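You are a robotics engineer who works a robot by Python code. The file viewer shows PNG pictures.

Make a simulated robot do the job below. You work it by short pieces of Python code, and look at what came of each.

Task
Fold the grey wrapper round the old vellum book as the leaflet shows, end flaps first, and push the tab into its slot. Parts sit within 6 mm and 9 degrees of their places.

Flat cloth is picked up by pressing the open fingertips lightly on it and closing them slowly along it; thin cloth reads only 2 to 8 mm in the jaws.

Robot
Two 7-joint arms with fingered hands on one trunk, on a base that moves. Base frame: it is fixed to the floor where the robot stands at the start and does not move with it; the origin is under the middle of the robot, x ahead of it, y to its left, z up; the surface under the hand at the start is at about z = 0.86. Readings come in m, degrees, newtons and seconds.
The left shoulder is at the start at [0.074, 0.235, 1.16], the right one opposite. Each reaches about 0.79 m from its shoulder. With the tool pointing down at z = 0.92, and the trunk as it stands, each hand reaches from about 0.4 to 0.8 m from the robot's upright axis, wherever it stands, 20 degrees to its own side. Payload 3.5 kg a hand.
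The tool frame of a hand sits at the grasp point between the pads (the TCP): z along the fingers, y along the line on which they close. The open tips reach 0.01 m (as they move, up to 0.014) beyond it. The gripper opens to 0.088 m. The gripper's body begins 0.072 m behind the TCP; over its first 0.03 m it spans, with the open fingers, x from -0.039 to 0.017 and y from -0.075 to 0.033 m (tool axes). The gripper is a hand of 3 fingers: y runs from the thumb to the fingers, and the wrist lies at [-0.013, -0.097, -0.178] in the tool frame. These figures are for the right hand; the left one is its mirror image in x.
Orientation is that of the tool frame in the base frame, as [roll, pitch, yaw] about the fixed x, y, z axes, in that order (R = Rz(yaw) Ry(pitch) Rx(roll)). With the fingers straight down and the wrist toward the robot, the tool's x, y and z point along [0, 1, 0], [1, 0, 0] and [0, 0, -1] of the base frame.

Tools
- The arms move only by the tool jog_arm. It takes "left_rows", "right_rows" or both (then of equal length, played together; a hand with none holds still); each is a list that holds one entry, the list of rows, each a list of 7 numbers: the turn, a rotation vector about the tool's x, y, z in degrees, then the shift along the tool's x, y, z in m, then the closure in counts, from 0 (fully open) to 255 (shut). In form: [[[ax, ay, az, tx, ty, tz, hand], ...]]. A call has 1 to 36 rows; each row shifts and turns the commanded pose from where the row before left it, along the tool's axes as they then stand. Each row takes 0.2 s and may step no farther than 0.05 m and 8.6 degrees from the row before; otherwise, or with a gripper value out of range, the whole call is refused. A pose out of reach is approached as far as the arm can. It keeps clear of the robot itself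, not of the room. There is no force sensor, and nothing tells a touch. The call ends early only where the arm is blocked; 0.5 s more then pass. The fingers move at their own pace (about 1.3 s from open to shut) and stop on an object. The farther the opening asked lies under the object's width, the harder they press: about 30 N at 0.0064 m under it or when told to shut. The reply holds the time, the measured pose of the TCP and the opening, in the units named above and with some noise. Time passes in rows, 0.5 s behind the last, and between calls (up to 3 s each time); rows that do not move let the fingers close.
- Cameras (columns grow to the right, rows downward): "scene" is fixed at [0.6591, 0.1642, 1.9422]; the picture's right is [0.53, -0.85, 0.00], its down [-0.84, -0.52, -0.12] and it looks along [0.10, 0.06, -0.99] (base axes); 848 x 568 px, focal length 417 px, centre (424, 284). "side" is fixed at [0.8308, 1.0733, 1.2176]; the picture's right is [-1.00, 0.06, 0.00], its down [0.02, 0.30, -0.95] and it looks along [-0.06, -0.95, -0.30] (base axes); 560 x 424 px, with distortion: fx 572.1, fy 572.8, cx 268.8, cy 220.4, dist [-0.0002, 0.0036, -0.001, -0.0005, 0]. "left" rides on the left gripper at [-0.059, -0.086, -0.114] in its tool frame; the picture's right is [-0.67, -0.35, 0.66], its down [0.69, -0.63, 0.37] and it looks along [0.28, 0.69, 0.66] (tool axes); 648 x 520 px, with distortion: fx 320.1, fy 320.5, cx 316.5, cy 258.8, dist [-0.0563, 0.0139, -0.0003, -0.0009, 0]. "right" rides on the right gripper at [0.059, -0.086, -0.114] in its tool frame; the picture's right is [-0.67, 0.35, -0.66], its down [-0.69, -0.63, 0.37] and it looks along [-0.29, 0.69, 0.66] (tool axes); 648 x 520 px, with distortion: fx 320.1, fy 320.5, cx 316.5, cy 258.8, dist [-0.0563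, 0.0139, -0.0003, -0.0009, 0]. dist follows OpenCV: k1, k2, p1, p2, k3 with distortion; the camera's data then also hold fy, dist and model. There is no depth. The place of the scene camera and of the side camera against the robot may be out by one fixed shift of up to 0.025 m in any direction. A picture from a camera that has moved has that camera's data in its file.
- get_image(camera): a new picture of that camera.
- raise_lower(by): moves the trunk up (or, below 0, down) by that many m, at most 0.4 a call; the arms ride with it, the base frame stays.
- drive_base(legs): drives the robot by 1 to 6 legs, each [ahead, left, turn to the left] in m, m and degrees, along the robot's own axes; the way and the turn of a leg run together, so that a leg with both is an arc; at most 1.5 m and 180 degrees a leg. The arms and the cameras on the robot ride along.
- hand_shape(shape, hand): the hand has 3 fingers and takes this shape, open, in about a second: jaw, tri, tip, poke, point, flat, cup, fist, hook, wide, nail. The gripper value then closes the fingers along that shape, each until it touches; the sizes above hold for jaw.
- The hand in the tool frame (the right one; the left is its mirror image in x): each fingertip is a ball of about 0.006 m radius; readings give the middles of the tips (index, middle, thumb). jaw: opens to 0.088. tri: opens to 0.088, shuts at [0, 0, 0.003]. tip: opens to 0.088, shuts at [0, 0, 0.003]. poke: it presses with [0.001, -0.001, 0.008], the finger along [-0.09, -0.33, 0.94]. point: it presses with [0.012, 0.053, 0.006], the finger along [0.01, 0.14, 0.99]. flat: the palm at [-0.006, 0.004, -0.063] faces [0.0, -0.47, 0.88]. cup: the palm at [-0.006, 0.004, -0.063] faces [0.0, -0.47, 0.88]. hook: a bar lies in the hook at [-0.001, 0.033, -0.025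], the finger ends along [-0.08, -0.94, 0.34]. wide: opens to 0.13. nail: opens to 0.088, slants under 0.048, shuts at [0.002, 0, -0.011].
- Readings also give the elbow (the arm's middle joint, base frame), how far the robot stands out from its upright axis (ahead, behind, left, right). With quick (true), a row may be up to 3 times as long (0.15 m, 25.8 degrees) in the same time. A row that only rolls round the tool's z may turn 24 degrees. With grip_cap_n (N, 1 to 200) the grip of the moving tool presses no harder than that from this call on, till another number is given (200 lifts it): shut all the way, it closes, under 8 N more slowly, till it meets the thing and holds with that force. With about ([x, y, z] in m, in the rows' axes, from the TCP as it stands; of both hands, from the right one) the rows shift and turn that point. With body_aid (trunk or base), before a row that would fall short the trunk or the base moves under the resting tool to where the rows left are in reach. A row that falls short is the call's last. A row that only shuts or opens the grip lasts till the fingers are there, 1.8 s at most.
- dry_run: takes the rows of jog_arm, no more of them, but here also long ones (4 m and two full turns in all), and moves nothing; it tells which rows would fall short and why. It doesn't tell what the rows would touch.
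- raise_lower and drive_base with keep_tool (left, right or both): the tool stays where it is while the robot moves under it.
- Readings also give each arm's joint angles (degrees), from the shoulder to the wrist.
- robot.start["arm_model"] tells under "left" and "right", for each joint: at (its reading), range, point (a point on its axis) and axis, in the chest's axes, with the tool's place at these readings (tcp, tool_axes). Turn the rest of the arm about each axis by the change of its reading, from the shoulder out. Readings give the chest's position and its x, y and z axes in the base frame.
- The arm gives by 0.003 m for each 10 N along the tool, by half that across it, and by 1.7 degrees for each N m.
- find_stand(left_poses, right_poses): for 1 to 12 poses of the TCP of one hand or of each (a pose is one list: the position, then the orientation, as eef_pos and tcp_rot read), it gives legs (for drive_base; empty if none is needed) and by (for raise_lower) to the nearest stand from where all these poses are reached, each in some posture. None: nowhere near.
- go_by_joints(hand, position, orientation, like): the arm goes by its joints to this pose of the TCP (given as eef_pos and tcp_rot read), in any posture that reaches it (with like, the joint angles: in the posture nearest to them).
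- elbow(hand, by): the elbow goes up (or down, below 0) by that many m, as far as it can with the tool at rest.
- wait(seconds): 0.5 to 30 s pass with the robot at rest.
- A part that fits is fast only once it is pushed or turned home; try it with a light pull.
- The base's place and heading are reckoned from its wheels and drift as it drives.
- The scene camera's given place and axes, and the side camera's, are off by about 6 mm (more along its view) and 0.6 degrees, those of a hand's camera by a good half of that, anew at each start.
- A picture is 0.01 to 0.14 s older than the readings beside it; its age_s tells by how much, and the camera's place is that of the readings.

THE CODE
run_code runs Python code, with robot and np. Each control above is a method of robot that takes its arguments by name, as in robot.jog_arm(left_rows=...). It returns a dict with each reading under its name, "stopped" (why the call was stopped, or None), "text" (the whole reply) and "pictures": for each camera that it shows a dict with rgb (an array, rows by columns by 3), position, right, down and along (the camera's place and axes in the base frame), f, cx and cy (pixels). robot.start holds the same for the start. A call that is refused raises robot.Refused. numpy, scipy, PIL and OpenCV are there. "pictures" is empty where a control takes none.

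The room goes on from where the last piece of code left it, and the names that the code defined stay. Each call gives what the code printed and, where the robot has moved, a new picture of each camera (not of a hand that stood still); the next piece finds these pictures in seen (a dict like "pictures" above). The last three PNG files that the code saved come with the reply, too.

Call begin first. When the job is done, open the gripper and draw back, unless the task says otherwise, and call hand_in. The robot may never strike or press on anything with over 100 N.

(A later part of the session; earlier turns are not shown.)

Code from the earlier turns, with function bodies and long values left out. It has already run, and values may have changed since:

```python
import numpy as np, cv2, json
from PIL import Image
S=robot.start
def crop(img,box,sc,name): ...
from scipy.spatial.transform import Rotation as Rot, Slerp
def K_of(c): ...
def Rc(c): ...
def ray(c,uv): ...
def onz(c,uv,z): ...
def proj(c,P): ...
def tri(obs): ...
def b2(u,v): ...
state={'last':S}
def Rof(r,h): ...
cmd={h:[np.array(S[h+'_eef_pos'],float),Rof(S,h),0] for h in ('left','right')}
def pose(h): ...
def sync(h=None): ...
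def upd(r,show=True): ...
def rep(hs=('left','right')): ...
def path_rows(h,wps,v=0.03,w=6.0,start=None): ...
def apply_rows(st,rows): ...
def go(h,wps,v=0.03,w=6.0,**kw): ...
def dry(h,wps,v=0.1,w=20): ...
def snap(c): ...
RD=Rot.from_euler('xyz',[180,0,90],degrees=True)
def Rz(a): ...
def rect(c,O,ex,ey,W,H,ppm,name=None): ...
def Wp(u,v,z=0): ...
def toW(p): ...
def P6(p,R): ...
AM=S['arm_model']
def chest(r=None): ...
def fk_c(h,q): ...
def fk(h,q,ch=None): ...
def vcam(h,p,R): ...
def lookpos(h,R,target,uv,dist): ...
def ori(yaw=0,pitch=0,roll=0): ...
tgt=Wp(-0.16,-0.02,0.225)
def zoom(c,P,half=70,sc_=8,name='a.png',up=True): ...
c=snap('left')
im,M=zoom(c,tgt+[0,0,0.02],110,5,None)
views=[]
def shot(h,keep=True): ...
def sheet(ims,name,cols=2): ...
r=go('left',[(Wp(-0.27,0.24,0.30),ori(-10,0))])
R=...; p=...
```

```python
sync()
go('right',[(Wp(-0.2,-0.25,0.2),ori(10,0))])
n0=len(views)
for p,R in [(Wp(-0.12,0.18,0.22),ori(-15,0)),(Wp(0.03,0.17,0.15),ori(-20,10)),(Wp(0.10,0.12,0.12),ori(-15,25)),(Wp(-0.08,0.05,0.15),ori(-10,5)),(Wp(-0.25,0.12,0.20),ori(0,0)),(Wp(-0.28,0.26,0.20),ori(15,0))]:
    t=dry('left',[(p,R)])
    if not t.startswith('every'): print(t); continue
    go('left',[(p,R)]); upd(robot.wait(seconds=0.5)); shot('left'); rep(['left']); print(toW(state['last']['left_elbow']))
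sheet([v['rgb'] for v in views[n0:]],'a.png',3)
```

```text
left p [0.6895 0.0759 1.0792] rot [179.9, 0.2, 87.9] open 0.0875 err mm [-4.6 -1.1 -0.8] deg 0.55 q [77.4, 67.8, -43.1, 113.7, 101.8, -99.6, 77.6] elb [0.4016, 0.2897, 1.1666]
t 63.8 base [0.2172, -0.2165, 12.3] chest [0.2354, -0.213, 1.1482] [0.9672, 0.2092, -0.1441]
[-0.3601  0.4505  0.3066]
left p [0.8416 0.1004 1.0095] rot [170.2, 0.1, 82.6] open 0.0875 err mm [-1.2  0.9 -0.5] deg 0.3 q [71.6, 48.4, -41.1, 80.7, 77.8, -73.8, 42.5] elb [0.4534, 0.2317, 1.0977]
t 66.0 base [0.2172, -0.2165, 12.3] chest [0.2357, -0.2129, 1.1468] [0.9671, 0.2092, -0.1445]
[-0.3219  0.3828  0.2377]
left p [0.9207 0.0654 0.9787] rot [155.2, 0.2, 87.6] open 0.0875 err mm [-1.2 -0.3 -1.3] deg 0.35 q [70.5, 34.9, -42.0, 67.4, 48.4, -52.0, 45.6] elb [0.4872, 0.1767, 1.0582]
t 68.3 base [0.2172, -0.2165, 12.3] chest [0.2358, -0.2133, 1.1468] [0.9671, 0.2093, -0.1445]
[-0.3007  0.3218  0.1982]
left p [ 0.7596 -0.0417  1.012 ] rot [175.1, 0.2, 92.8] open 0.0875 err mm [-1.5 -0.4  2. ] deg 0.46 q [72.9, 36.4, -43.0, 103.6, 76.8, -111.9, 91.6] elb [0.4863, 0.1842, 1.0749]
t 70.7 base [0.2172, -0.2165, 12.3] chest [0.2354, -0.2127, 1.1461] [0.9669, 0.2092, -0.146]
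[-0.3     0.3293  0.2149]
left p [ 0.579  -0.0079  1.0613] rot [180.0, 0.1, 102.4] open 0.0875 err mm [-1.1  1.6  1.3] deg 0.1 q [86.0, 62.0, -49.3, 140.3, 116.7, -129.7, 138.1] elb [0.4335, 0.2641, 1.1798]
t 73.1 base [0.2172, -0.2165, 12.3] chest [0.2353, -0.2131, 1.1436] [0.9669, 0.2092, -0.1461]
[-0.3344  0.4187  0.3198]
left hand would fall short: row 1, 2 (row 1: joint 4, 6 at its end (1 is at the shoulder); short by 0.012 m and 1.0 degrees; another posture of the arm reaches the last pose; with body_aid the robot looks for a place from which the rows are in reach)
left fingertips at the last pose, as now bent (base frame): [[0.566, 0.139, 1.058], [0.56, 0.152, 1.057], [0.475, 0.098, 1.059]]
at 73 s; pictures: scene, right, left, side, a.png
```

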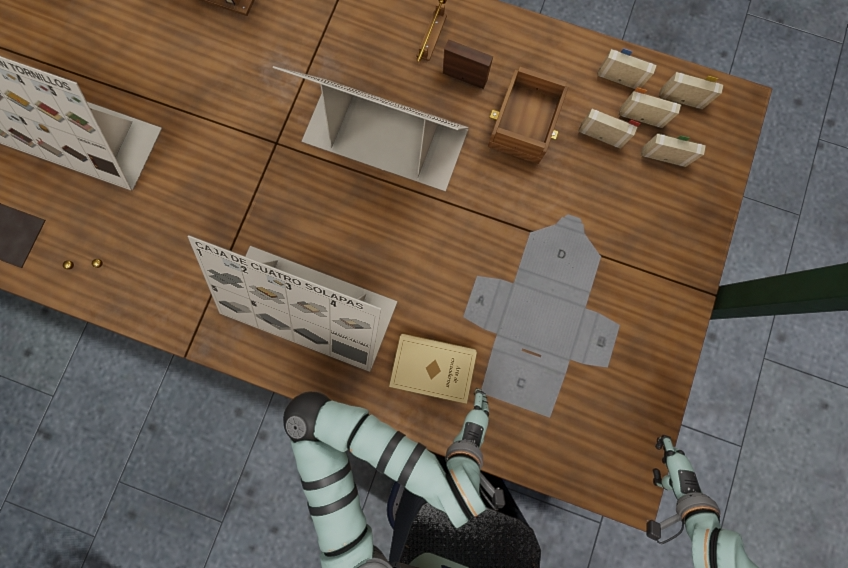

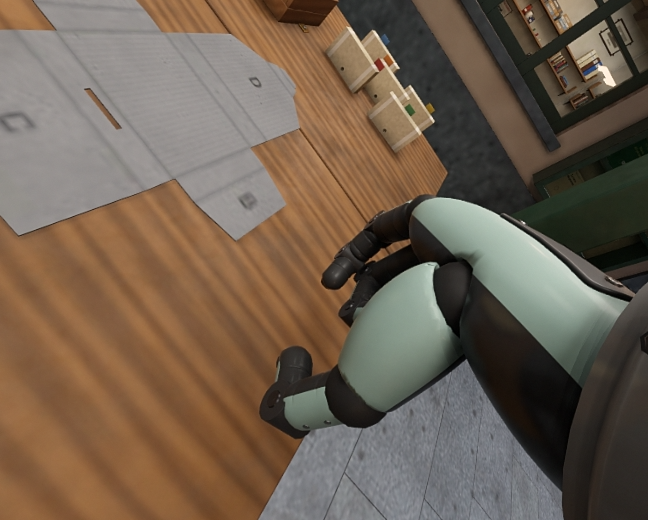

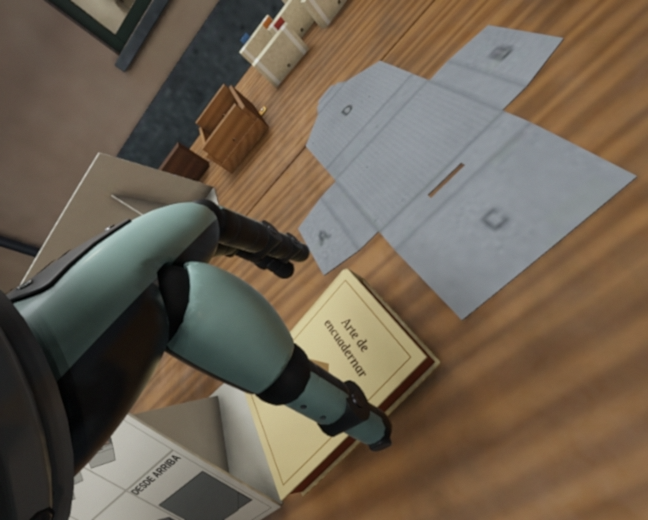

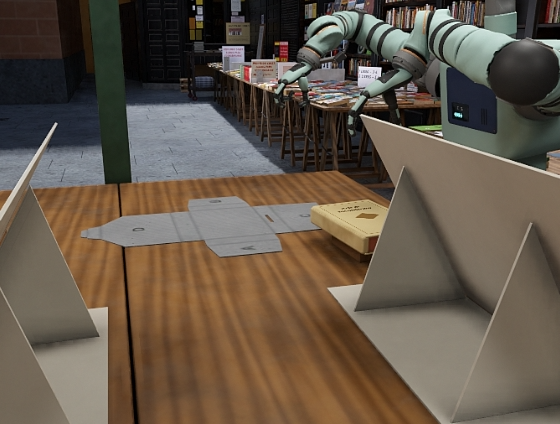

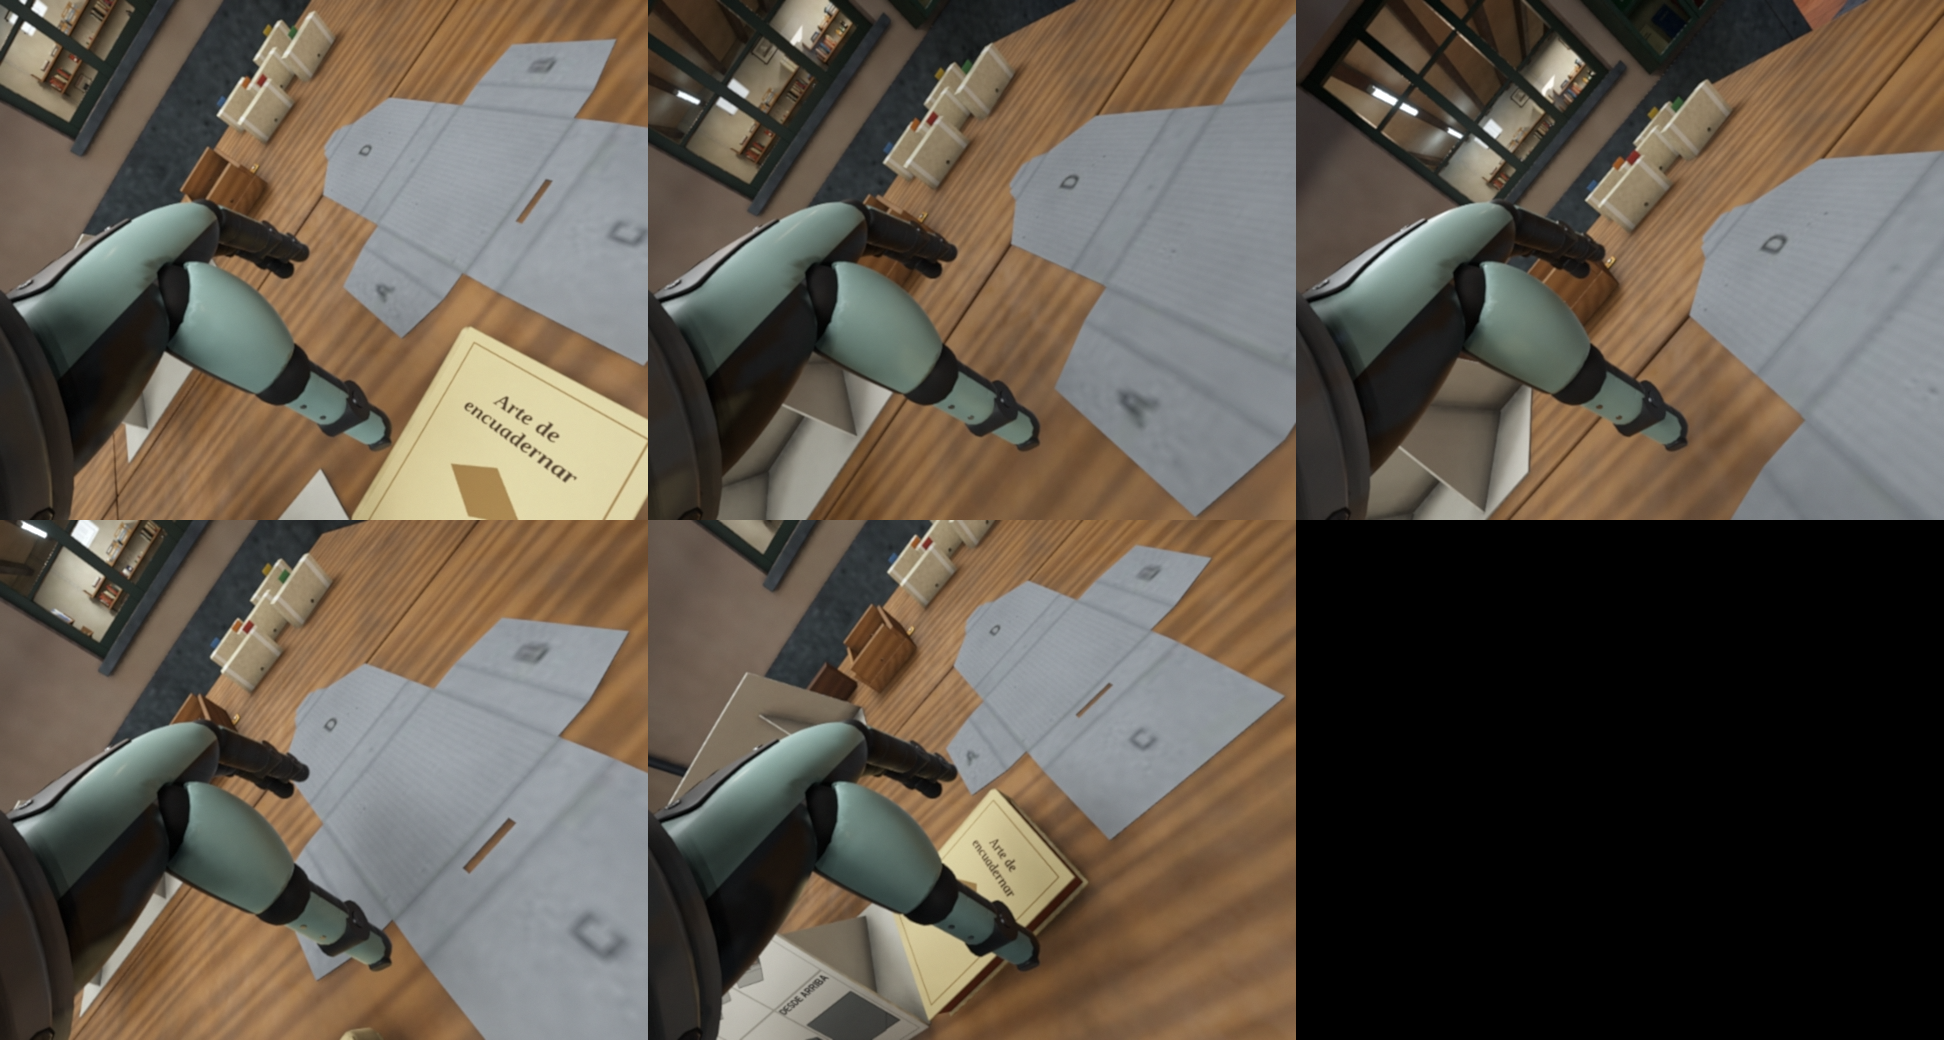

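```python
from scipy.optimize import least_squares
from scipy.ndimage import map_coordinates, gaussian_filter
shape0=dict(a=0.070,b=0.098,uC=0.223,wA=0.133,vA=0.196,aT=0.057,uD1=0.214,uD2=0.258,bT=0.039,uD3=0.292,bT3=0.017,s1=0.084,s2=0.090,sv=0.026,aA=0.069)
keys=list(shape0)
def edges(s):
    half=[(-s['uC'],0),(-s['uC'],s['b']),(-s['aA'],s['b']),(-s['aA'],s['wA']),(-s['aT'],s['vA']),(s['aT'],s['vA']),(s['aA'],s['wA']),(s['aA'],s['b']),(s['uD1'],s['b']),(s['uD2'],s['bT']),(s['uD3'],s['bT3']),(s['uD3'],0)]
    poly=half+[(u,-v) for u,v in half[::-1][1:]]
    E=[(poly[i],poly[i+1]) for i in range(len(poly)-1)]
    sl=[(-s['s1'],s['sv']),(-s['s2'],s['sv']),(-s['s2'],-s['sv']),(-s['s1'],-s['sv']),(-s['s1'],s['sv'])]
    E+=[(sl[i],sl[i+1]) for i in range(4)]
    return np.array(E)   # outward (wood) side is on the left of the direction
def corr(c,d,e=None):
    c=dict(c); R=Rc(c); U,_,Vt=np.linalg.svd(R); R=U@Vt
    for x in (d,e):
        if x is None: continue
        c['position']=c['position']+R@x[:3]; R=R@Rot.from_rotvec(x[3:]).as_matrix()
    c['right'],c['down'],c['along']=R.T; return c
sc0=dict(S['pictures']['scene'],h='scene'); sd0=dict(S['pictures']['side'],h='side')
V=views+[sc0,sd0]; names=['left','right','scene','side']
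def unpack(x):
    s=dict(zip(keys,x[:len(keys)])); i=len(keys); w=x[i:i+4]; i+=4
    D={n:x[i+6*k:i+6*k+6] for k,n in enumerate(names)}; i+=24
    return s,w,D,x[i:].reshape(-1,6)
def toworld(w,uv):
    uv=np.atleast_2d(uv); c_,s_=np.cos(w[3]),np.sin(w[3])
    return np.c_[w[0]+c_*uv[:,0]-s_*uv[:,1],w[1]+s_*uv[:,0]+c_*uv[:,1],np.full(len(uv),w[2])]
def chroma(c):
    im=c['rgb'].astype(float); return (im[...,0]-im[...,2])/(im.sum(-1)+10), im.mean(-1), (im[...,1]-im[...,0])/(im.sum(-1)+10)
CH=[chroma(c) for c in V]
def measure(x,rng):
    s,w,D,N=unpack(x); E=edges(s); M=[]
    for k,c in enumerate(V):
        cc=corr(c,D[c['h']],N[k]); ch,br,gr=CH[k]; H,Wd=ch.shape; m=[]
        for ei,(p,q) in enumerate(E):
            L=np.linalg.norm(q-p); n=max(2,int(L/0.008))
            nrm=np.array([-(q-p)[1],(q-p)[0]])/L
            for t in (np.arange(n)+0.5)/n*0.8+0.1:
                pt=p+(q-p)*t
                P3=toworld(w,[pt,pt+(q-p)/L*0.001,pt+nrm*0.001])
                if (P3[0]-cc['position'])@cc['along']<0.05: continue
                a,b,o=proj(cc,P3); d=(b-a)/np.linalg.norm(b-a); nn=np.array([-d[1],d[0]]); nn*=np.sign(nn@(o-a))
                if not(12<a[0]<Wd-12 and 12<a[1]<H-12): continue
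                if ei>=len(E)-4 and (rng>4 or abs(nn@(o-a))<0.8): continue
                ts=np.arange(-rng,rng+0.01,0.25); X=a[None]+ts[:,None]*nn
                f=map_coordinates(ch,[X[:,1],X[:,0]],order=1); bb=map_coordinates(br,[X[:,1],X[:,0]],order=1); gg=map_coordinates(gr,[X[:,1],X[:,0]],order=1)
                lo,hi=f[:4].mean(),f[-4:].mean()
                if not(lo<0.03 and hi>0.13 and bb[:4].mean()>85 and gg[:4].mean()<0.035 and bb[-4:].mean()<150): continue
                j=np.argmax(f>(lo+hi)/2)
                if j<1 or (f[j:]<(lo+hi)/2).any(): continue
                tt=ts[j-1]+0.25*((lo+hi)/2-f[j-1])/(f[j]-f[j-1]); m.append([ei,t,*(a+tt*nn),*nn])
        M.append(np.array(m).reshape(-1,6))
    return M
x0=np.r_[[shape0[k] for k in keys],0.85,-0.073,0.861,np.radians(12.4),np.zeros(24),np.zeros(6*len(V))]
def resid(x,M):
    s,w,D,N=unpack(x); E=edges(s); out=[]
    for k,c in enumerate(V):
        m=M[k]
        if len(m):
            cc=corr(c,D[c['h']],N[k]); e=E[m[:,0].astype(int)]; pt=e[:,0]+(e[:,1]-e[:,0])*m[:,1:2]
            out.append(((proj(cc,toworld(w,pt))-m[:,2:4])*m[:,4:6]).sum(1)/1.0)
    for n in names: out.append(D[n]/(np.r_[[0.003]*3,[0.005]*3] if n in('left','right') else np.r_[[0.02]*3,[0.012]*3]))
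    out.append((N/np.r_[[0.001]*3,[0.002]*3]).ravel()); out.append((x[:len(keys)]-x0[:len(keys)])/0.01)
    return np.concatenate(out)
x=x0.copy()
for rng in (12,8,4,3):
    M=measure(x,rng); res=least_squares(resid,x,args=(M,),loss='soft_l1',x_scale=0.001,max_nfev=25); x=res.x
    print(rng,[len(m) for m in M],np.sqrt(np.mean(res.fun**2)))
s,w,D,N=unpack(x); print({k:round(v,4) for k,v in s.items()}); print(w[:3],np.degrees(w[3])); print(D); print(N)
xfit=x
```

```text
12 [184, 120, 99, 58, 92, 146, 131, 80, 46, 113, 167, 201, 158] 0.7410187660866944
8 [197, 117, 98, 66, 98, 145, 163, 107, 67, 128, 190, 200, 156] 0.6558182122400241
4 [189, 117, 96, 64, 111, 136, 171, 107, 66, 144, 185, 198, 164] 0.42563003643755626
3 [184, 115, 98, 64, 108, 130, 169, 109, 68, 146, 179, 192, 166] 0.26261138648158566
{'a': np.float64(0.07), 'b': np.float64(0.0985), 'uC': np.float64(0.2254), 'wA': np.float64(0.1337), 'vA': np.float64(0.1959), 'aT': np.float64(0.0579), 'uD1': np.float64(0.2149), 'uD2': np.float64(0.2574), 'bT': np.float64(0.0433), 'uD3': np.float64(0.2968), 'bT3': np.float64(0.0194), 's1': np.float64(0.0837), 's2': np.float64(0.0895), 'sv': np.float64(0.0258), 'aA': np.float64(0.0701)}
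[ 0.8593 -0.0697  0.8612] 12.4795169277874
{'left': array([ 0.0007, -0.0004,  0.0001, -0.0042,  0.0109, -0.0026]), 'right': array([ 0.0019, -0.0006,  0.0038, -0.0003, -0.0069, -0.0038]), 'scene': array([ 0.0008, -0.0099, -0.0027, -0.0001,  0.0005,  0.0015]), 'side': array([-0.0056, -0.0085, -0.0016, -0.0062, -0.0072, -0.0031])}
[[-0.0004 -0.      0.0004  0.0001 -0.0004 -0.0006]
 [ 0.0005  0.0002  0.     -0.      0.0003 -0.001 ]
 [ 0.0003 -0.0009  0.0002  0.0002  0.0001 -0.0001]
 [-0.0004  0.0003  0.0002 -0.0005 -0.0008 -0.0002]
 [-0.0012  0.0008 -0.0001 -0.0006 -0.0011  0.0003]
 [ 0.0007 -0.0005 -0.0001  0.0011  0.0008  0.0004]
 [ 0.0004  0.0003  0.0005  0.0006  0.0016  0.0006]
 [ 0.0001 -0.0012 -0.0001  0.      0.     -0.001 ]
 [ 0.0003 -0.0001 -0.0002 -0.0001 -0.0002 -0.0005]
 [ 0.0002 -0.0002 -0.0003  0.0003  0.0003  0.0001]
 [-0.0007  0.001  -0.0002 -0.002  -0.0003  0.0008]
 [ 0.     -0.     -0.     -0.      0.      0.    ]
 [-0.     -0.     -0.     -0.0002 -0.0002 -0.0001]]
at 73 s; pictures: none, as the robot has not moved
```

```python
W0=np.array([w[0],w[1],0.860]); TH=np.degrees(w[3]); RW=Rz(TH); RDW=RW*RD
CAL={k:v.copy() for k,v in D.items()}
VC=[corr(c,D[c['h']],N[k]) for k,c in enumerate(V)]
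def cal(c,h): return corr(dict(c,h=h),CAL[h])
def top(c,u0,u1,v0,v1,z,ppm,name=None,grid=0.02,gam=1.0):
    im=rect(c,Wp(u1,v1,z),RW.apply([0,-1,0]),RW.apply([-1,0,0]),v1-v0,u1-u0,ppm)
    im=np.ascontiguousarray((255*(im/255.)**gam).astype(np.uint8))
    if grid:
        for u in np.arange(np.ceil(u0/grid),u1/grid)*grid:
            y=int(round((u1-u)*ppm)); cv2.line(im,(0,y),(12,y),(0,0,255),1); cv2.putText(im,'%d'%round(u*1000),(14,y+4),0,0.4,(0,0,255),1)
        for v in np.arange(np.ceil(v0/grid),v1/grid)*grid:
            xx=int(round((v1-v)*ppm)); cv2.line(im,(xx,0),(xx,12),(0,0,255),1); cv2.putText(im,'%d'%round(v*1000),(xx-12,24),0,0.4,(0,0,255),1)
    if name: Image.fromarray(im).save(name)
    return im
top(VC[3],0.05,0.31,-0.12,0.12,0.0012,4000,'a.png')
top(VC[4],-0.15,0.13,-0.2,0.14,0.0012,3000,'b.png')
# book frame corners
print(tri([(VC[0],(430.5,237)),(VC[6],(475,341)),(VC[10],(347,276))]))
_=top(VC[0],-0.36,-0.12,0.08,0.34,0.075,4000,'c.png')
```

```text
(array([0.6914, 0.0451, 0.9226]), [0.0026548896646199495, 0.002507399941645241, 0.002149342799532942])
at 73 s; pictures: a.png, b.png, c.png
```

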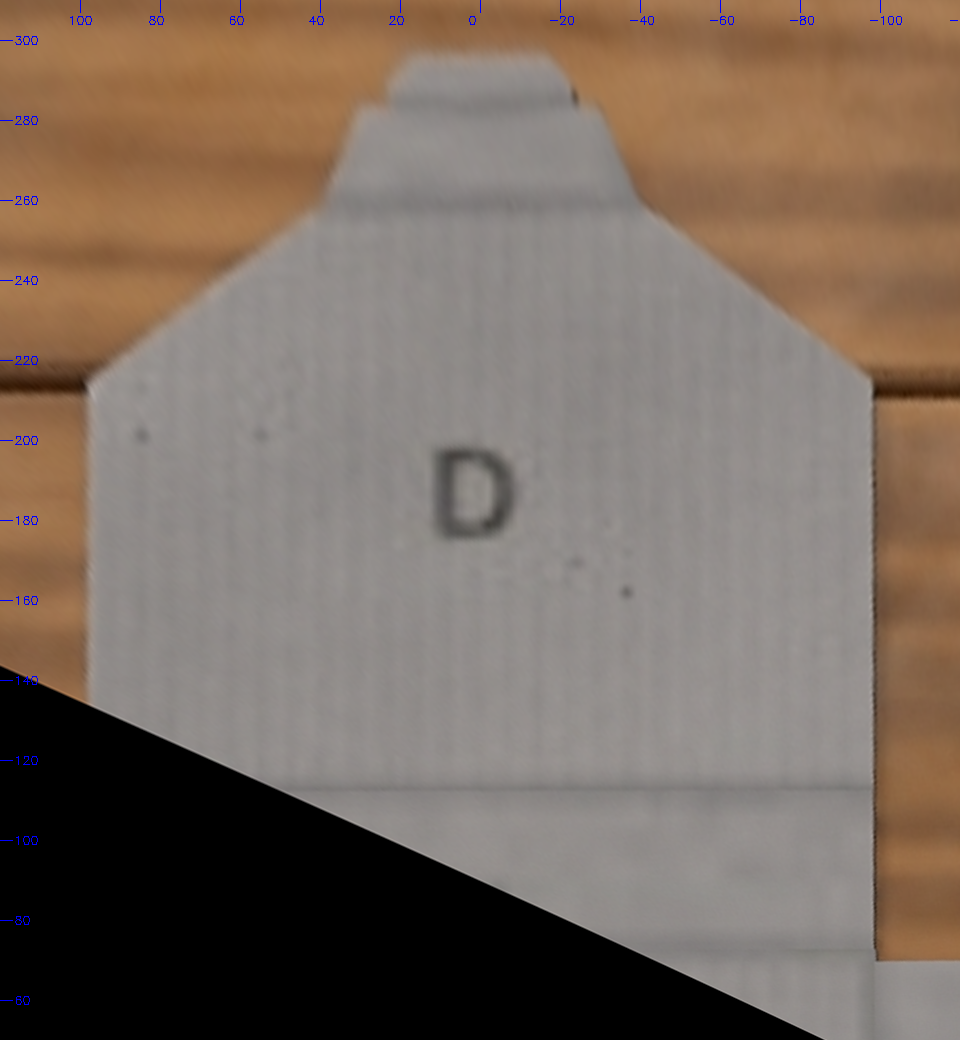

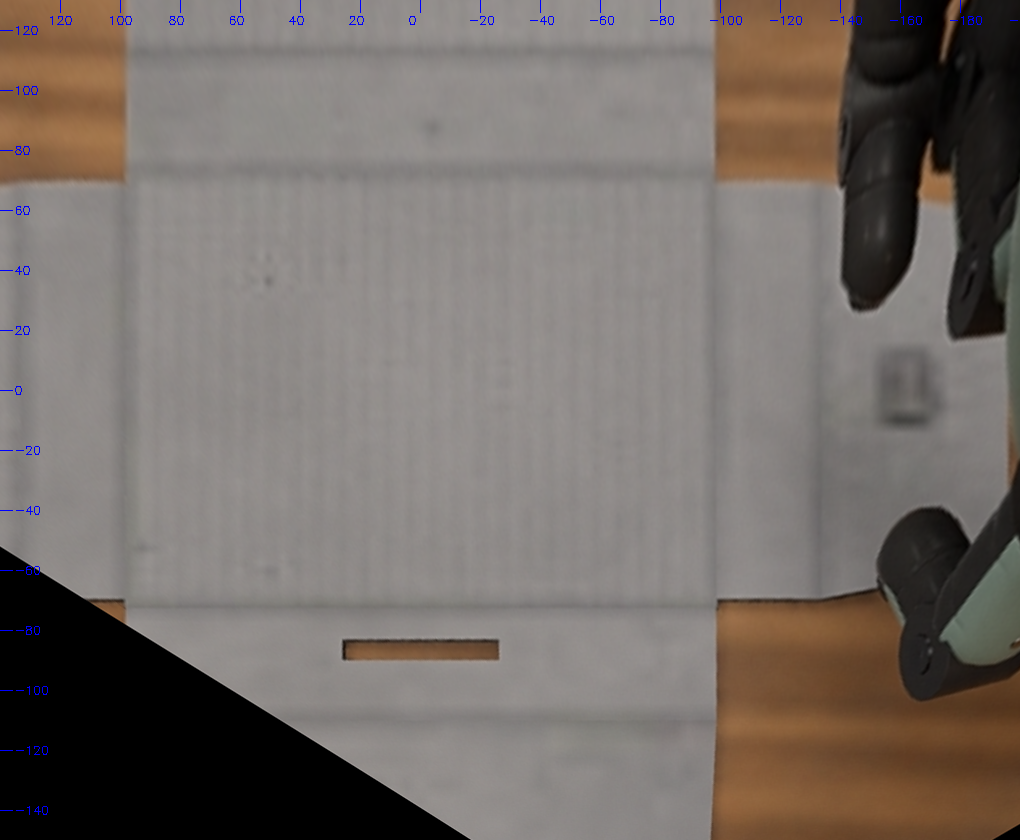

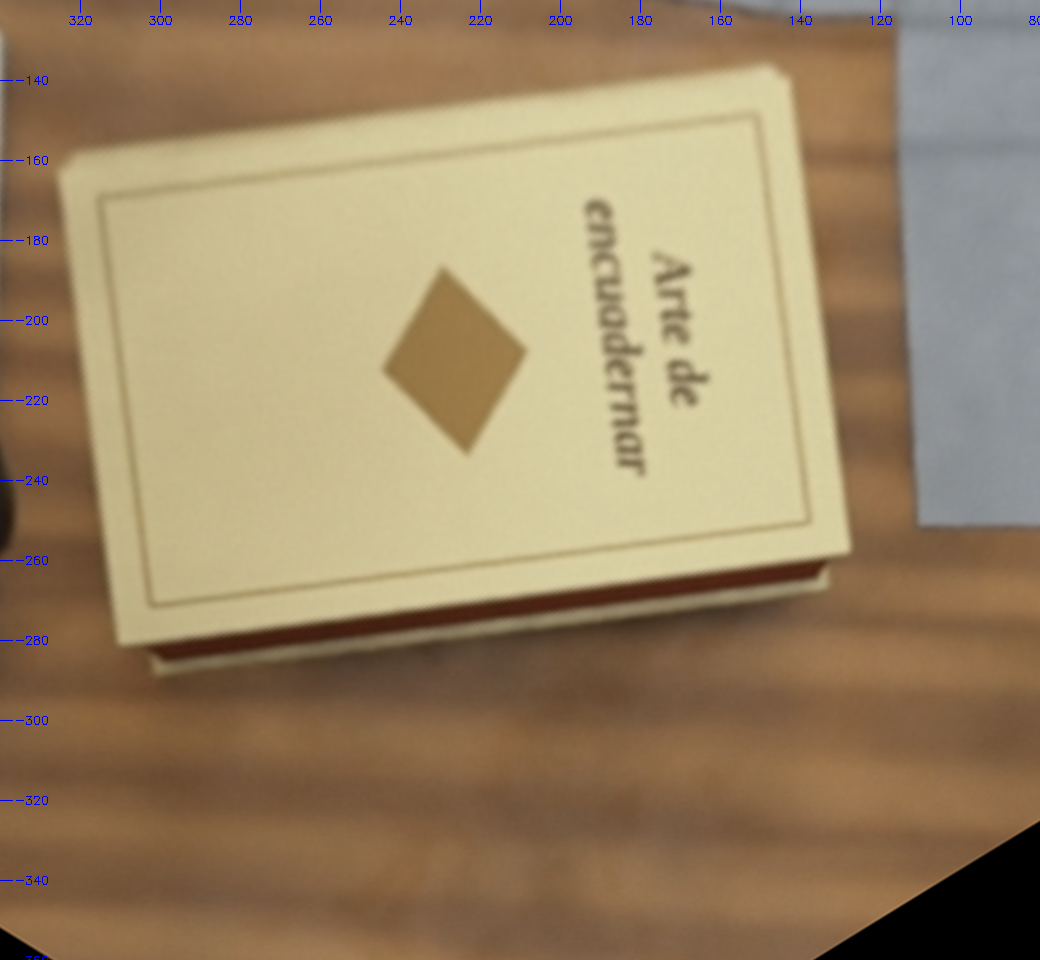

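```python
ims=[top(VC[k],-0.30,-0.12,0.11,0.34,0.065,3000) for k in (0,6,10,5)]
sheet(ims,'a.png',2)
crop(VC[5]['rgb'],(0,0,220,110),6,'b.png')
```

```text
at 73 s; pictures: a.png, b.png
```

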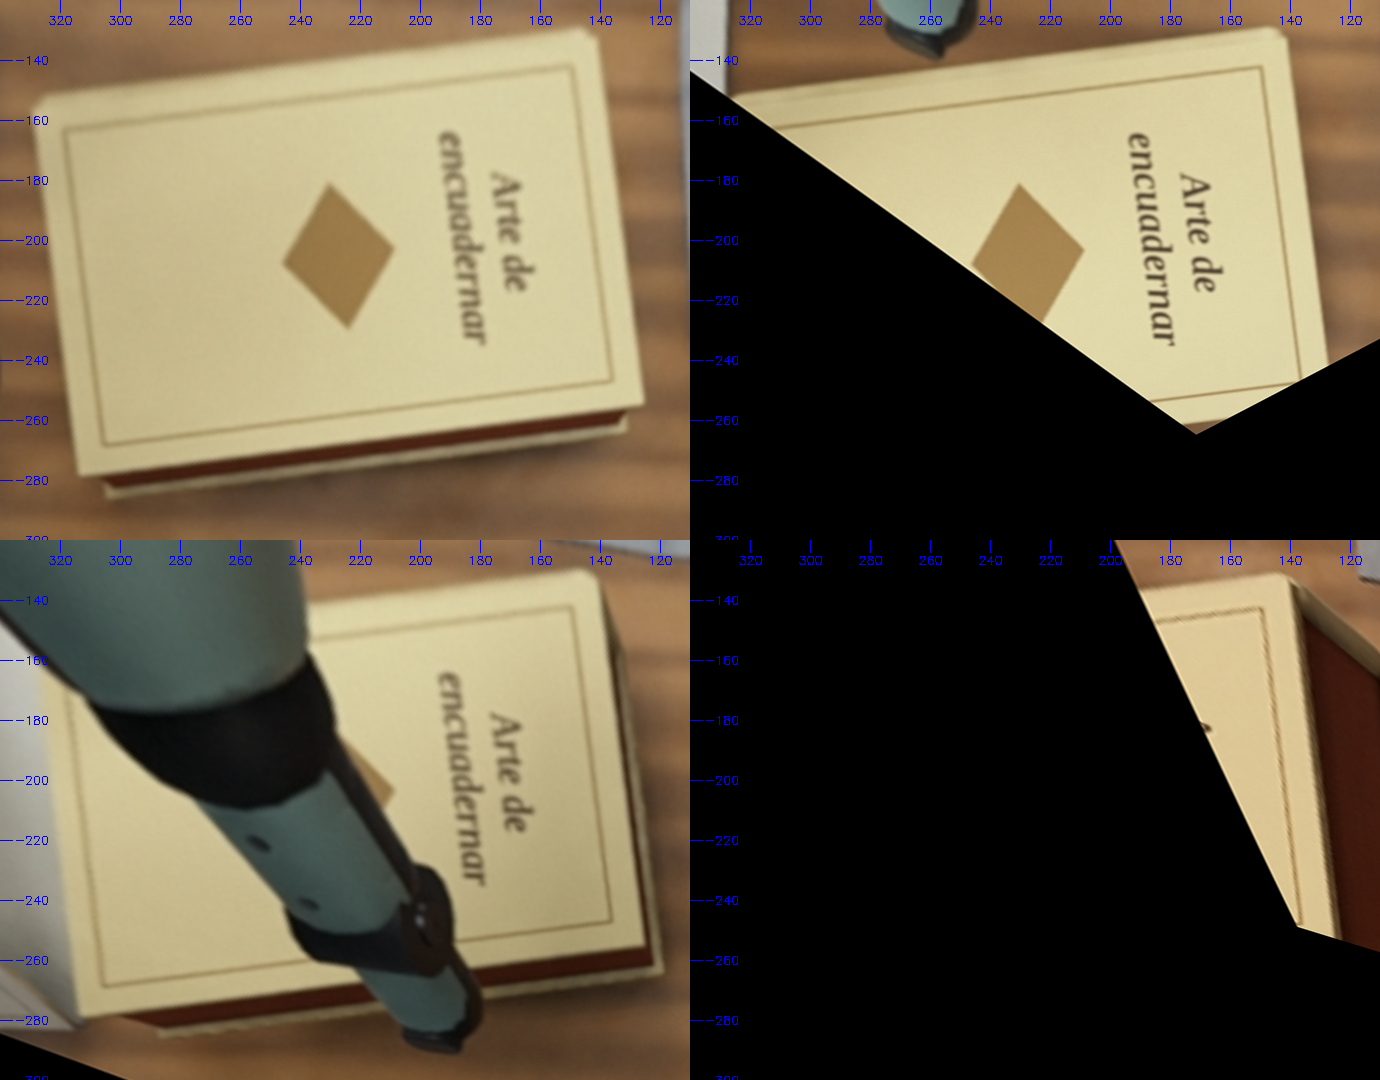

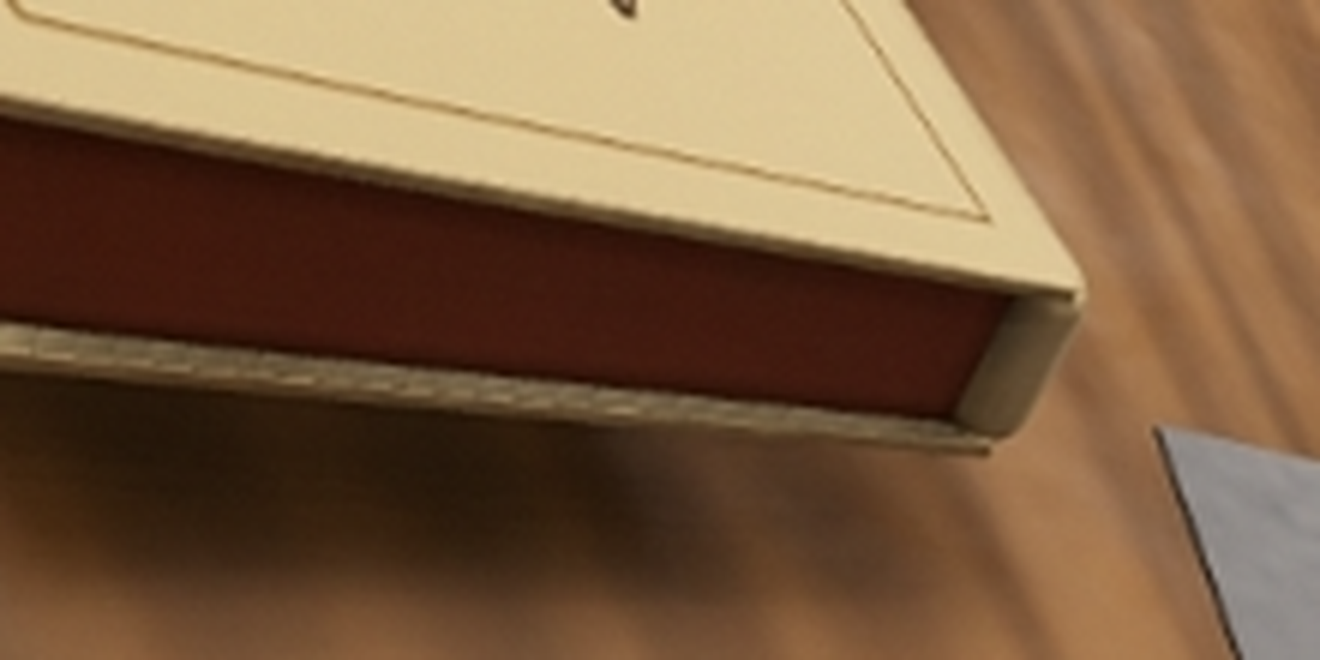

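```python
print('leaf BR',toW(tri([(VC[0],(406,455)),(VC[10],(282,507)),(VC[11],(370.3,370.8))])[0]))
p_,e_=tri([(VC[0],(331,345)),(VC[6],(321,470)),(VC[12],(328,288)),(VC[11],(397,301))]); print('leaf base far',toW(p_),e_)
p_,e_=tri([(VC[12],(360,115)),(VC[11],(380.5,308))]); print('leaf TR',toW(p_),e_)
for uv in [(260+432/6,170+448/6),(260+600/6,170+555/6)]: print('block',toW(onz(VC[12],uv,0.86)))
def ik(h,p,R,q0,ch=None,wc=0.02,it=60):
    lim=np.array(AM[h]['range']); mid=lim.mean(1); half=(lim[:,1]-lim[:,0])/2; q=np.array(q0,float); Rm=R.as_matrix()
    for i in range(it):
        pp,RR,pts,axs=fk(h,q,ch)
        e=np.r_[p-pp,0.3*Rot.from_matrix(Rm@RR.T).as_rotvec()]
        J=np.vstack([np.cross(axs,pp-pts).T,0.3*axs.T])
        Ji=J.T@np.linalg.inv(J@J.T+1e-4*np.eye(6))
        g=-((q-mid)/half)**5*wc*10
        dq=Ji@e+(np.eye(7)-Ji@J)@g*(1 if i<it-8 else 0)
        n=np.abs(dq).max(); dq*=min(1,0.3/max(n,1e-9))
        q=np.clip(q+np.degrees(dq),lim[:,0],lim[:,1])
    pp,RR,pts,axs=fk(h,q,ch); err=np.linalg.norm(np.r_[p-pp,0.3*Rot.from_matrix(Rm@RR.T).as_rotvec()])
    return q,err,np.minimum(q-lim[:,0],lim[:,1]-q).min(),pts
def iks(h,p,R,ch=None,show=True):
    out=[]
    for s5,s6,s7 in ((100,-70,60),(-80,70,-120),(-100,70,-60),(80,-70,120),(-130,70,-130),(50,-70,50),(0,60,0),(0,-60,0),(100,60,-60),(-100,-60,60)):
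        q,err,mg,pts=ik(h,np.array(p),R,[75,55,-50,100,s5,s6,s7],ch)
        if err<0.002 and not any(np.abs(q-o[0]).max()<35 for o in out): out.append((q,mg,pts))
    out.sort(key=lambda o:-o[1])
    if show:
        for q,mg,pts in out: print('  ',h,np.round(q),'margin',round(mg),'elbow',toW(pts[3]),'wrist',toW(pts[5]))
        if not out: print('  ',h,'none')
    return out
for nm,h,p,R in [('Lpick','left',Wp(-0.22,0.328,0.047),ori(7,0,-12)),('Rpick','right',Wp(-0.19,0.127,0.047),ori(7,0,12)),('Lplace','left',Wp(0,0.1,0.016),ori(0,0,-12)),('Rplace','right',Wp(0,-0.1,0.016),ori(0,0,12)),
   ('A','left',Wp(0,0.18,0.0),ori(-90,0)),('B','right',Wp(0,-0.18,0.0),ori(90,0)),('C','right',Wp(-0.21,0,0.0),ori(0,0)),('D','right',Wp(0.18,-0.08,0.0),ori(90,0))]:
    print(nm, 'z axis',RW.inv().apply(R.apply([0,0,1]))); iks(h,p,R)
```

```text
leaf BR [-0.2677  0.3749  0.0039]
leaf base far [-0.077   0.3707  0.0018] [0.0015023270945611592, 0.0004103978283425655, 0.000712549441678368, 0.002410598051401834]
leaf TR [-0.1145  0.3728  0.2631] [0.001178454156477506, 0.001178454156477771]
block [-0.1567  0.187   0.    ]
block [-0.1703  0.2828 -0.    ]
Lpick z axis [ 0.0253 -0.2064 -0.9781]
   left [  7.  74.  -2. 127.  75. -75.  75.] margin 17 elbow [-0.5615  0.5219  0.1911] wrist [-0.3221  0.3653  0.2182]
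   left [ 30.  99. -39. 129.  65. -48.  87.] margin 15 elbow [-0.5354  0.5286  0.3202] wrist [-0.3221  0.3653  0.2182]
   left [  42.  101.  -54.  129. -141.   45. -114.] margin 15 elbow [-0.5301  0.5256  0.3347] wrist [-0.3221  0.3652  0.2182]
Rpick z axis [-0.0253  0.2064 -0.9781]
   right [  79.   15.  -67.   95.   65. -100.  119.] margin 38 elbow [-0.2988 -0.2194  0.1922] wrist [-0.2801  0.0661  0.2183]
   right [ 119.   16. -110.   95. -136.   57.  -74.] margin 28 elbow [-0.301  -0.1667  0.3851] wrist [-0.2801  0.0662  0.2183]
   right [  59.    1.  -46.   95.  155.  115. -153.] margin 9 elbow [-0.3582 -0.1825  0.0974] wrist [-0.2801  0.0662  0.2183]
Lplace z axis [ 0.     -0.2079 -0.9781]
   left [ 70.  38. -57.  74.  67. -68.  75.] margin 61 elbow [-0.3148  0.3364  0.196 ] wrist [-0.0968  0.1494  0.1872]
   left [  97.   43. -104.   74. -121.   39. -114.] margin 43 elbow [-0.2922  0.3191  0.3119] wrist [-0.0968  0.1494  0.1872]
   left [ 55.  18. -18.  73.  49. -88.  58.] margin 41 elbow [-0.3448  0.2695  0.1057] wrist [-0.0968  0.1494  0.1872]
Rplace z axis [ 0.      0.2079 -0.9781]
   right [ 71.  36. -57.  73.  67. -68.  76.] margin 59 elbow [-0.3136 -0.3379  0.1957] wrist [-0.0969 -0.1494  0.1872]
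   right [  97.   40. -105.   73. -121.   40. -113.] margin 42 elbow [-0.2916 -0.3203  0.3114] wrist [-0.0969 -0.1494  0.1873]
   right [ 57.  17. -19.  72.  49. -87.  59.] margin 40 elbow [-0.3435 -0.2746  0.1093] wrist [-0.0969 -0.1494  0.1872]
A z axis [ 0. -0. -1.]
   left none
B z axis [ 0.  0. -1.]
   right none
C z axis [ 0. -0. -1.]
   right [  73.   29.  -74.  112.   70. -116.  132.] margin 32 elbow [-0.3082 -0.3     0.1812] wrist [-0.3069 -0.0128  0.1778]
   right [  33.   -4.  -34.  110.   32. -130.   85.] margin 19 elbow [-0.4601 -0.1926  0.0143] wrist [-0.3069 -0.0127  0.1778]
   right [ 117.   24. -119.  112. -146.   70.  -69.] margin 18 elbow [-0.2943 -0.2091  0.3871] wrist [-0.3069 -0.0127  0.1778]
   right [  57.   22.  -58.  111.  153.  128. -149.] margin 11 elbow [-0.348  -0.2878  0.1059] wrist [-0.3069 -0.0127  0.1778]
D z axis [ 0.  0. -1.]
   right none
at 73 s; pictures: none, as the robot has not moved
```

```python
sync()
go('left',[(Wp(-0.17,0.17,0.28),ori(-15,10))]); go('right',[(Wp(-0.17,-0.2,0.28),ori(10,10))])
def chestW():
    cp,cR=chest(); return toW(cp),np.degrees(np.arcsin(-cR[2,0]))
print(chestW())
CHT={0:chest()}
r=upd(robot.raise_lower(by=-0.05)); sync(); rep(); print(chestW(),r['trunk travel left (down, up)'],r['stands out']); CHT[-0.05]=chest()
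r=upd(robot.raise_lower(by=-0.05)); sync(); rep(); print(chestW(),r['trunk travel left (down, up)'],r['stands out']); CHT[-0.1]=chest()
```

```text
(array([-0.6389, -0.0043,  0.2829]), np.float64(8.487868562467115))
left p [0.6553 0.0576 1.0903] rot [169.7, 0.0, 87.7] open 0.0875 err mm [0. 0. 0.] deg 0.0 q [89.6, 80.2, -42.4, 128.8, 104.5, -96.3, 87.5] elb [0.3775, 0.3065, 1.1625]
right p [ 0.7367 -0.3016  1.0895] rot [169.6, -0.3, 112.4] open 0.0353 err mm [0. 0. 0.] deg 0.0 q [103.0, 87.2, -60.5, 129.5, -129.0, 86.9, -142.6] elb [0.5544, -0.6367, 1.198]
t 77.8 base [0.2172, -0.2165, 12.3] chest [0.2523, -0.2088, 1.0924] [0.9556, 0.2067, -0.2101]
(array([-0.6227, -0.0046,  0.2324]), np.float64(12.128212562654396)) [-0.172, 0.283] [0.547, 0.248, 0.542, 0.546]
left p [0.6547 0.0587 1.0404] rot [169.9, 0.0, 87.8] open 0.0875 err mm [0. 0. 0.] deg 0.0 q [99.8, 85.8, -45.9, 132.4, 108.3, -95.1, 89.6] elb [0.3811, 0.3098, 1.1212]
right p [ 0.7374 -0.3011  1.0395] rot [169.7, -0.3, 112.4] open 0.0353 err mm [0. 0. 0.] deg 0.0 q [100.8, 88.4, -48.6, 132.6, -129.8, 94.7, -145.2] elb [0.5768, -0.6357, 1.126]
t 79.0 base [0.2171, -0.2165, 12.3] chest [0.2764, -0.204, 1.0372] [0.9364, 0.2026, -0.2864]
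(array([-0.5981, -0.0052,  0.1772]), np.float64(16.642551499023433)) [-0.122, 0.333] [0.547, 0.248, 0.545, 0.548]
at 79 s; pictures: scene, right, left, side
```

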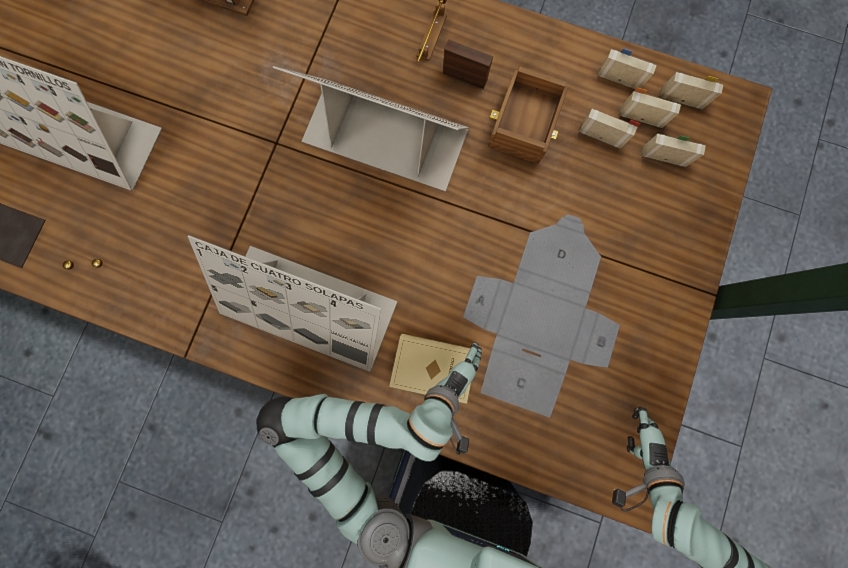

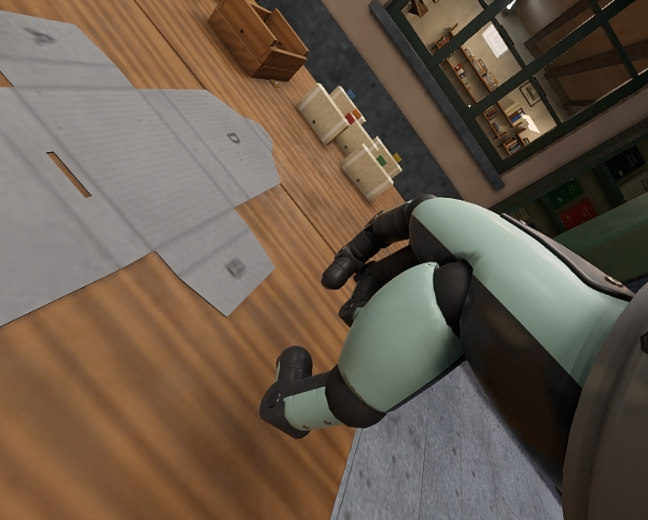

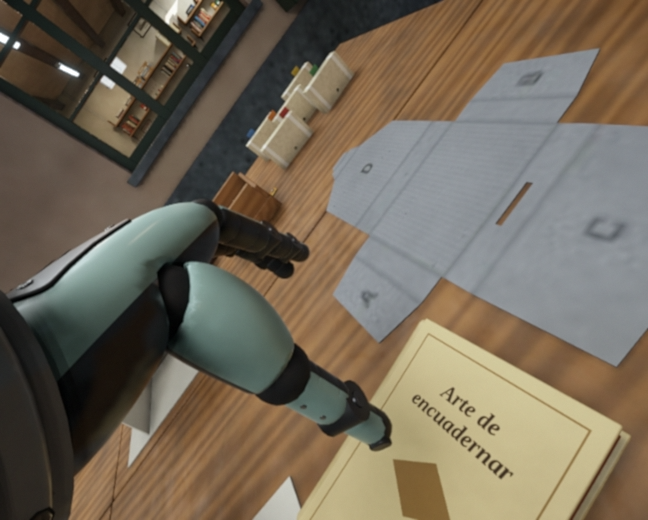

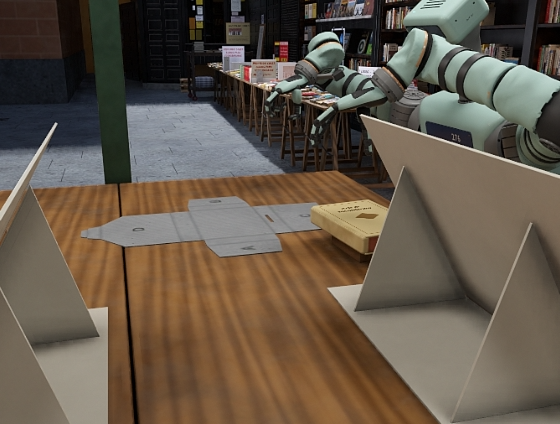

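```python
r=upd(robot.raise_lower(by=0.1)); sync()
for uv in [(653,532),(187,357),(716,294)]: print('table',toW(onz(VC[11],uv,0.86)))
print('robot',toW([*r['robot x, y, heading'][:2],0]))
r=upd(robot.hand_shape(shape='jaw',hand='right')); cmd['right'][2]=0
go('right',[(Wp(-0.02,-0.02,0.10),ori(10,0))]); rep(['right'])
for i in range(4):
    r=upd(robot.wait(seconds=0.5)); print('wait',toW(r['right_eef_pos']),r['right_tcp_rot'],toW(r['chest position']))
for i in range(5):
    r=go('right',[(None,None,0,1)]); print('zero',toW(r['right_eef_pos']),r['right_tcp_rot'],toW(r['chest position']))
print(r['text'])
```

```text
table [-0.4015 -0.412   0.    ]
table [-0.3883  0.8295  0.    ]
table [ 0.2173 -0.4118  0.    ]
robot [-0.6586 -0.0046 -0.86  ]
right p [ 0.8447 -0.0929  0.9585] rot [179.9, 0.1, 112.6] open 0.0871 err mm [ 0.6  0.7 -1.5] deg 0.19 q [93.8, 32.5, -75.8, 74.1, -141.4, 75.8, -143.1] elb [0.6433, -0.4093, 1.1551]
t 84.5 base [0.2172, -0.2165, 12.3] chest [0.2353, -0.2116, 1.1445] [0.9669, 0.2091, -0.146]
wait [-0.0188 -0.0192  0.0982] [179.8, 0.1, 112.6] [-0.6394 -0.0033  0.2845]
wait [-0.0187 -0.0193  0.0981] [179.8, 0.1, 112.6] [-0.6394 -0.0039  0.2845]
wait [-0.0187 -0.0193  0.0981] [179.8, 0.1, 112.6] [-0.6395 -0.004   0.2845]
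wait [-0.0187 -0.0193  0.0982] [179.8, 0.1, 112.6] [-0.6395 -0.004   0.2845]
zero [-0.0201 -0.0213  0.1013] [179.8, 0.0, 112.6] [-0.6395 -0.004   0.2845]
zero [-0.0199 -0.0213  0.1013] [179.8, 0.1, 112.6] [-0.6395 -0.004   0.2845]
zero [-0.0199 -0.0214  0.1013] [179.8, 0.1, 112.6] [-0.6395 -0.004   0.2845]
zero [-0.0199 -0.0213  0.1013] [179.8, 0.1, 112.6] [-0.6395 -0.004   0.2845]
zero [-0.0199 -0.0213  0.1013] [179.8, 0.1, 112.6] [-0.6395 -0.004   0.2845]
t: 88.7
left_eef_pos: [0.6566, 0.0598, 1.1392]
left_tcp_rot: [170.0, -0.1, 87.9]
left_opening: 0.0875
left_shape: jaw
left_fingertips: [[-0.005, 0.0493, 0.0027], [0.0098, 0.0492, 0.003], [0.0, -0.0502, 0.0013]]
left_joint angles: [92.6, 80.1, -53.4, 125.5, 100.7, -88.5, 83.7]
left_elbow: [0.3588, 0.2984, 1.2326]
right_eef_pos: [0.8445, -0.0948, 0.9613]
right_tcp_rot: [179.8, 0.1, 112.6]
right_opening: 0.0871
right_shape: jaw
right_fingertips: [[0.0051, 0.0485, 0.0034], [-0.0087, 0.0497, 0.0035], [-0.0002, -0.0505, 0.0003]]
right_joint angles: [93.9, 32.9, -75.8, 74.5, -141.4, 75.9, -143.0]
right_elbow: [0.6454, -0.4094, 1.1556]
right joints allow a turn about the tool's z of: [70.0, -20.0]
trunk travel left (down, up): [-0.222, 0.233]
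robot x, y, heading: [0.2172, -0.2165, 12.3]
stands out: [0.703, 0.248, 0.537, 0.342]
chest position: [0.2358, -0.2118, 1.1445]
chest axes: [[0.9669, 0.209, -0.1466], [-0.2114, 0.9774, -0.0009], [0.1431, 0.0318, 0.9892]]
at 89 s; pictures: scene, right, left, side
```

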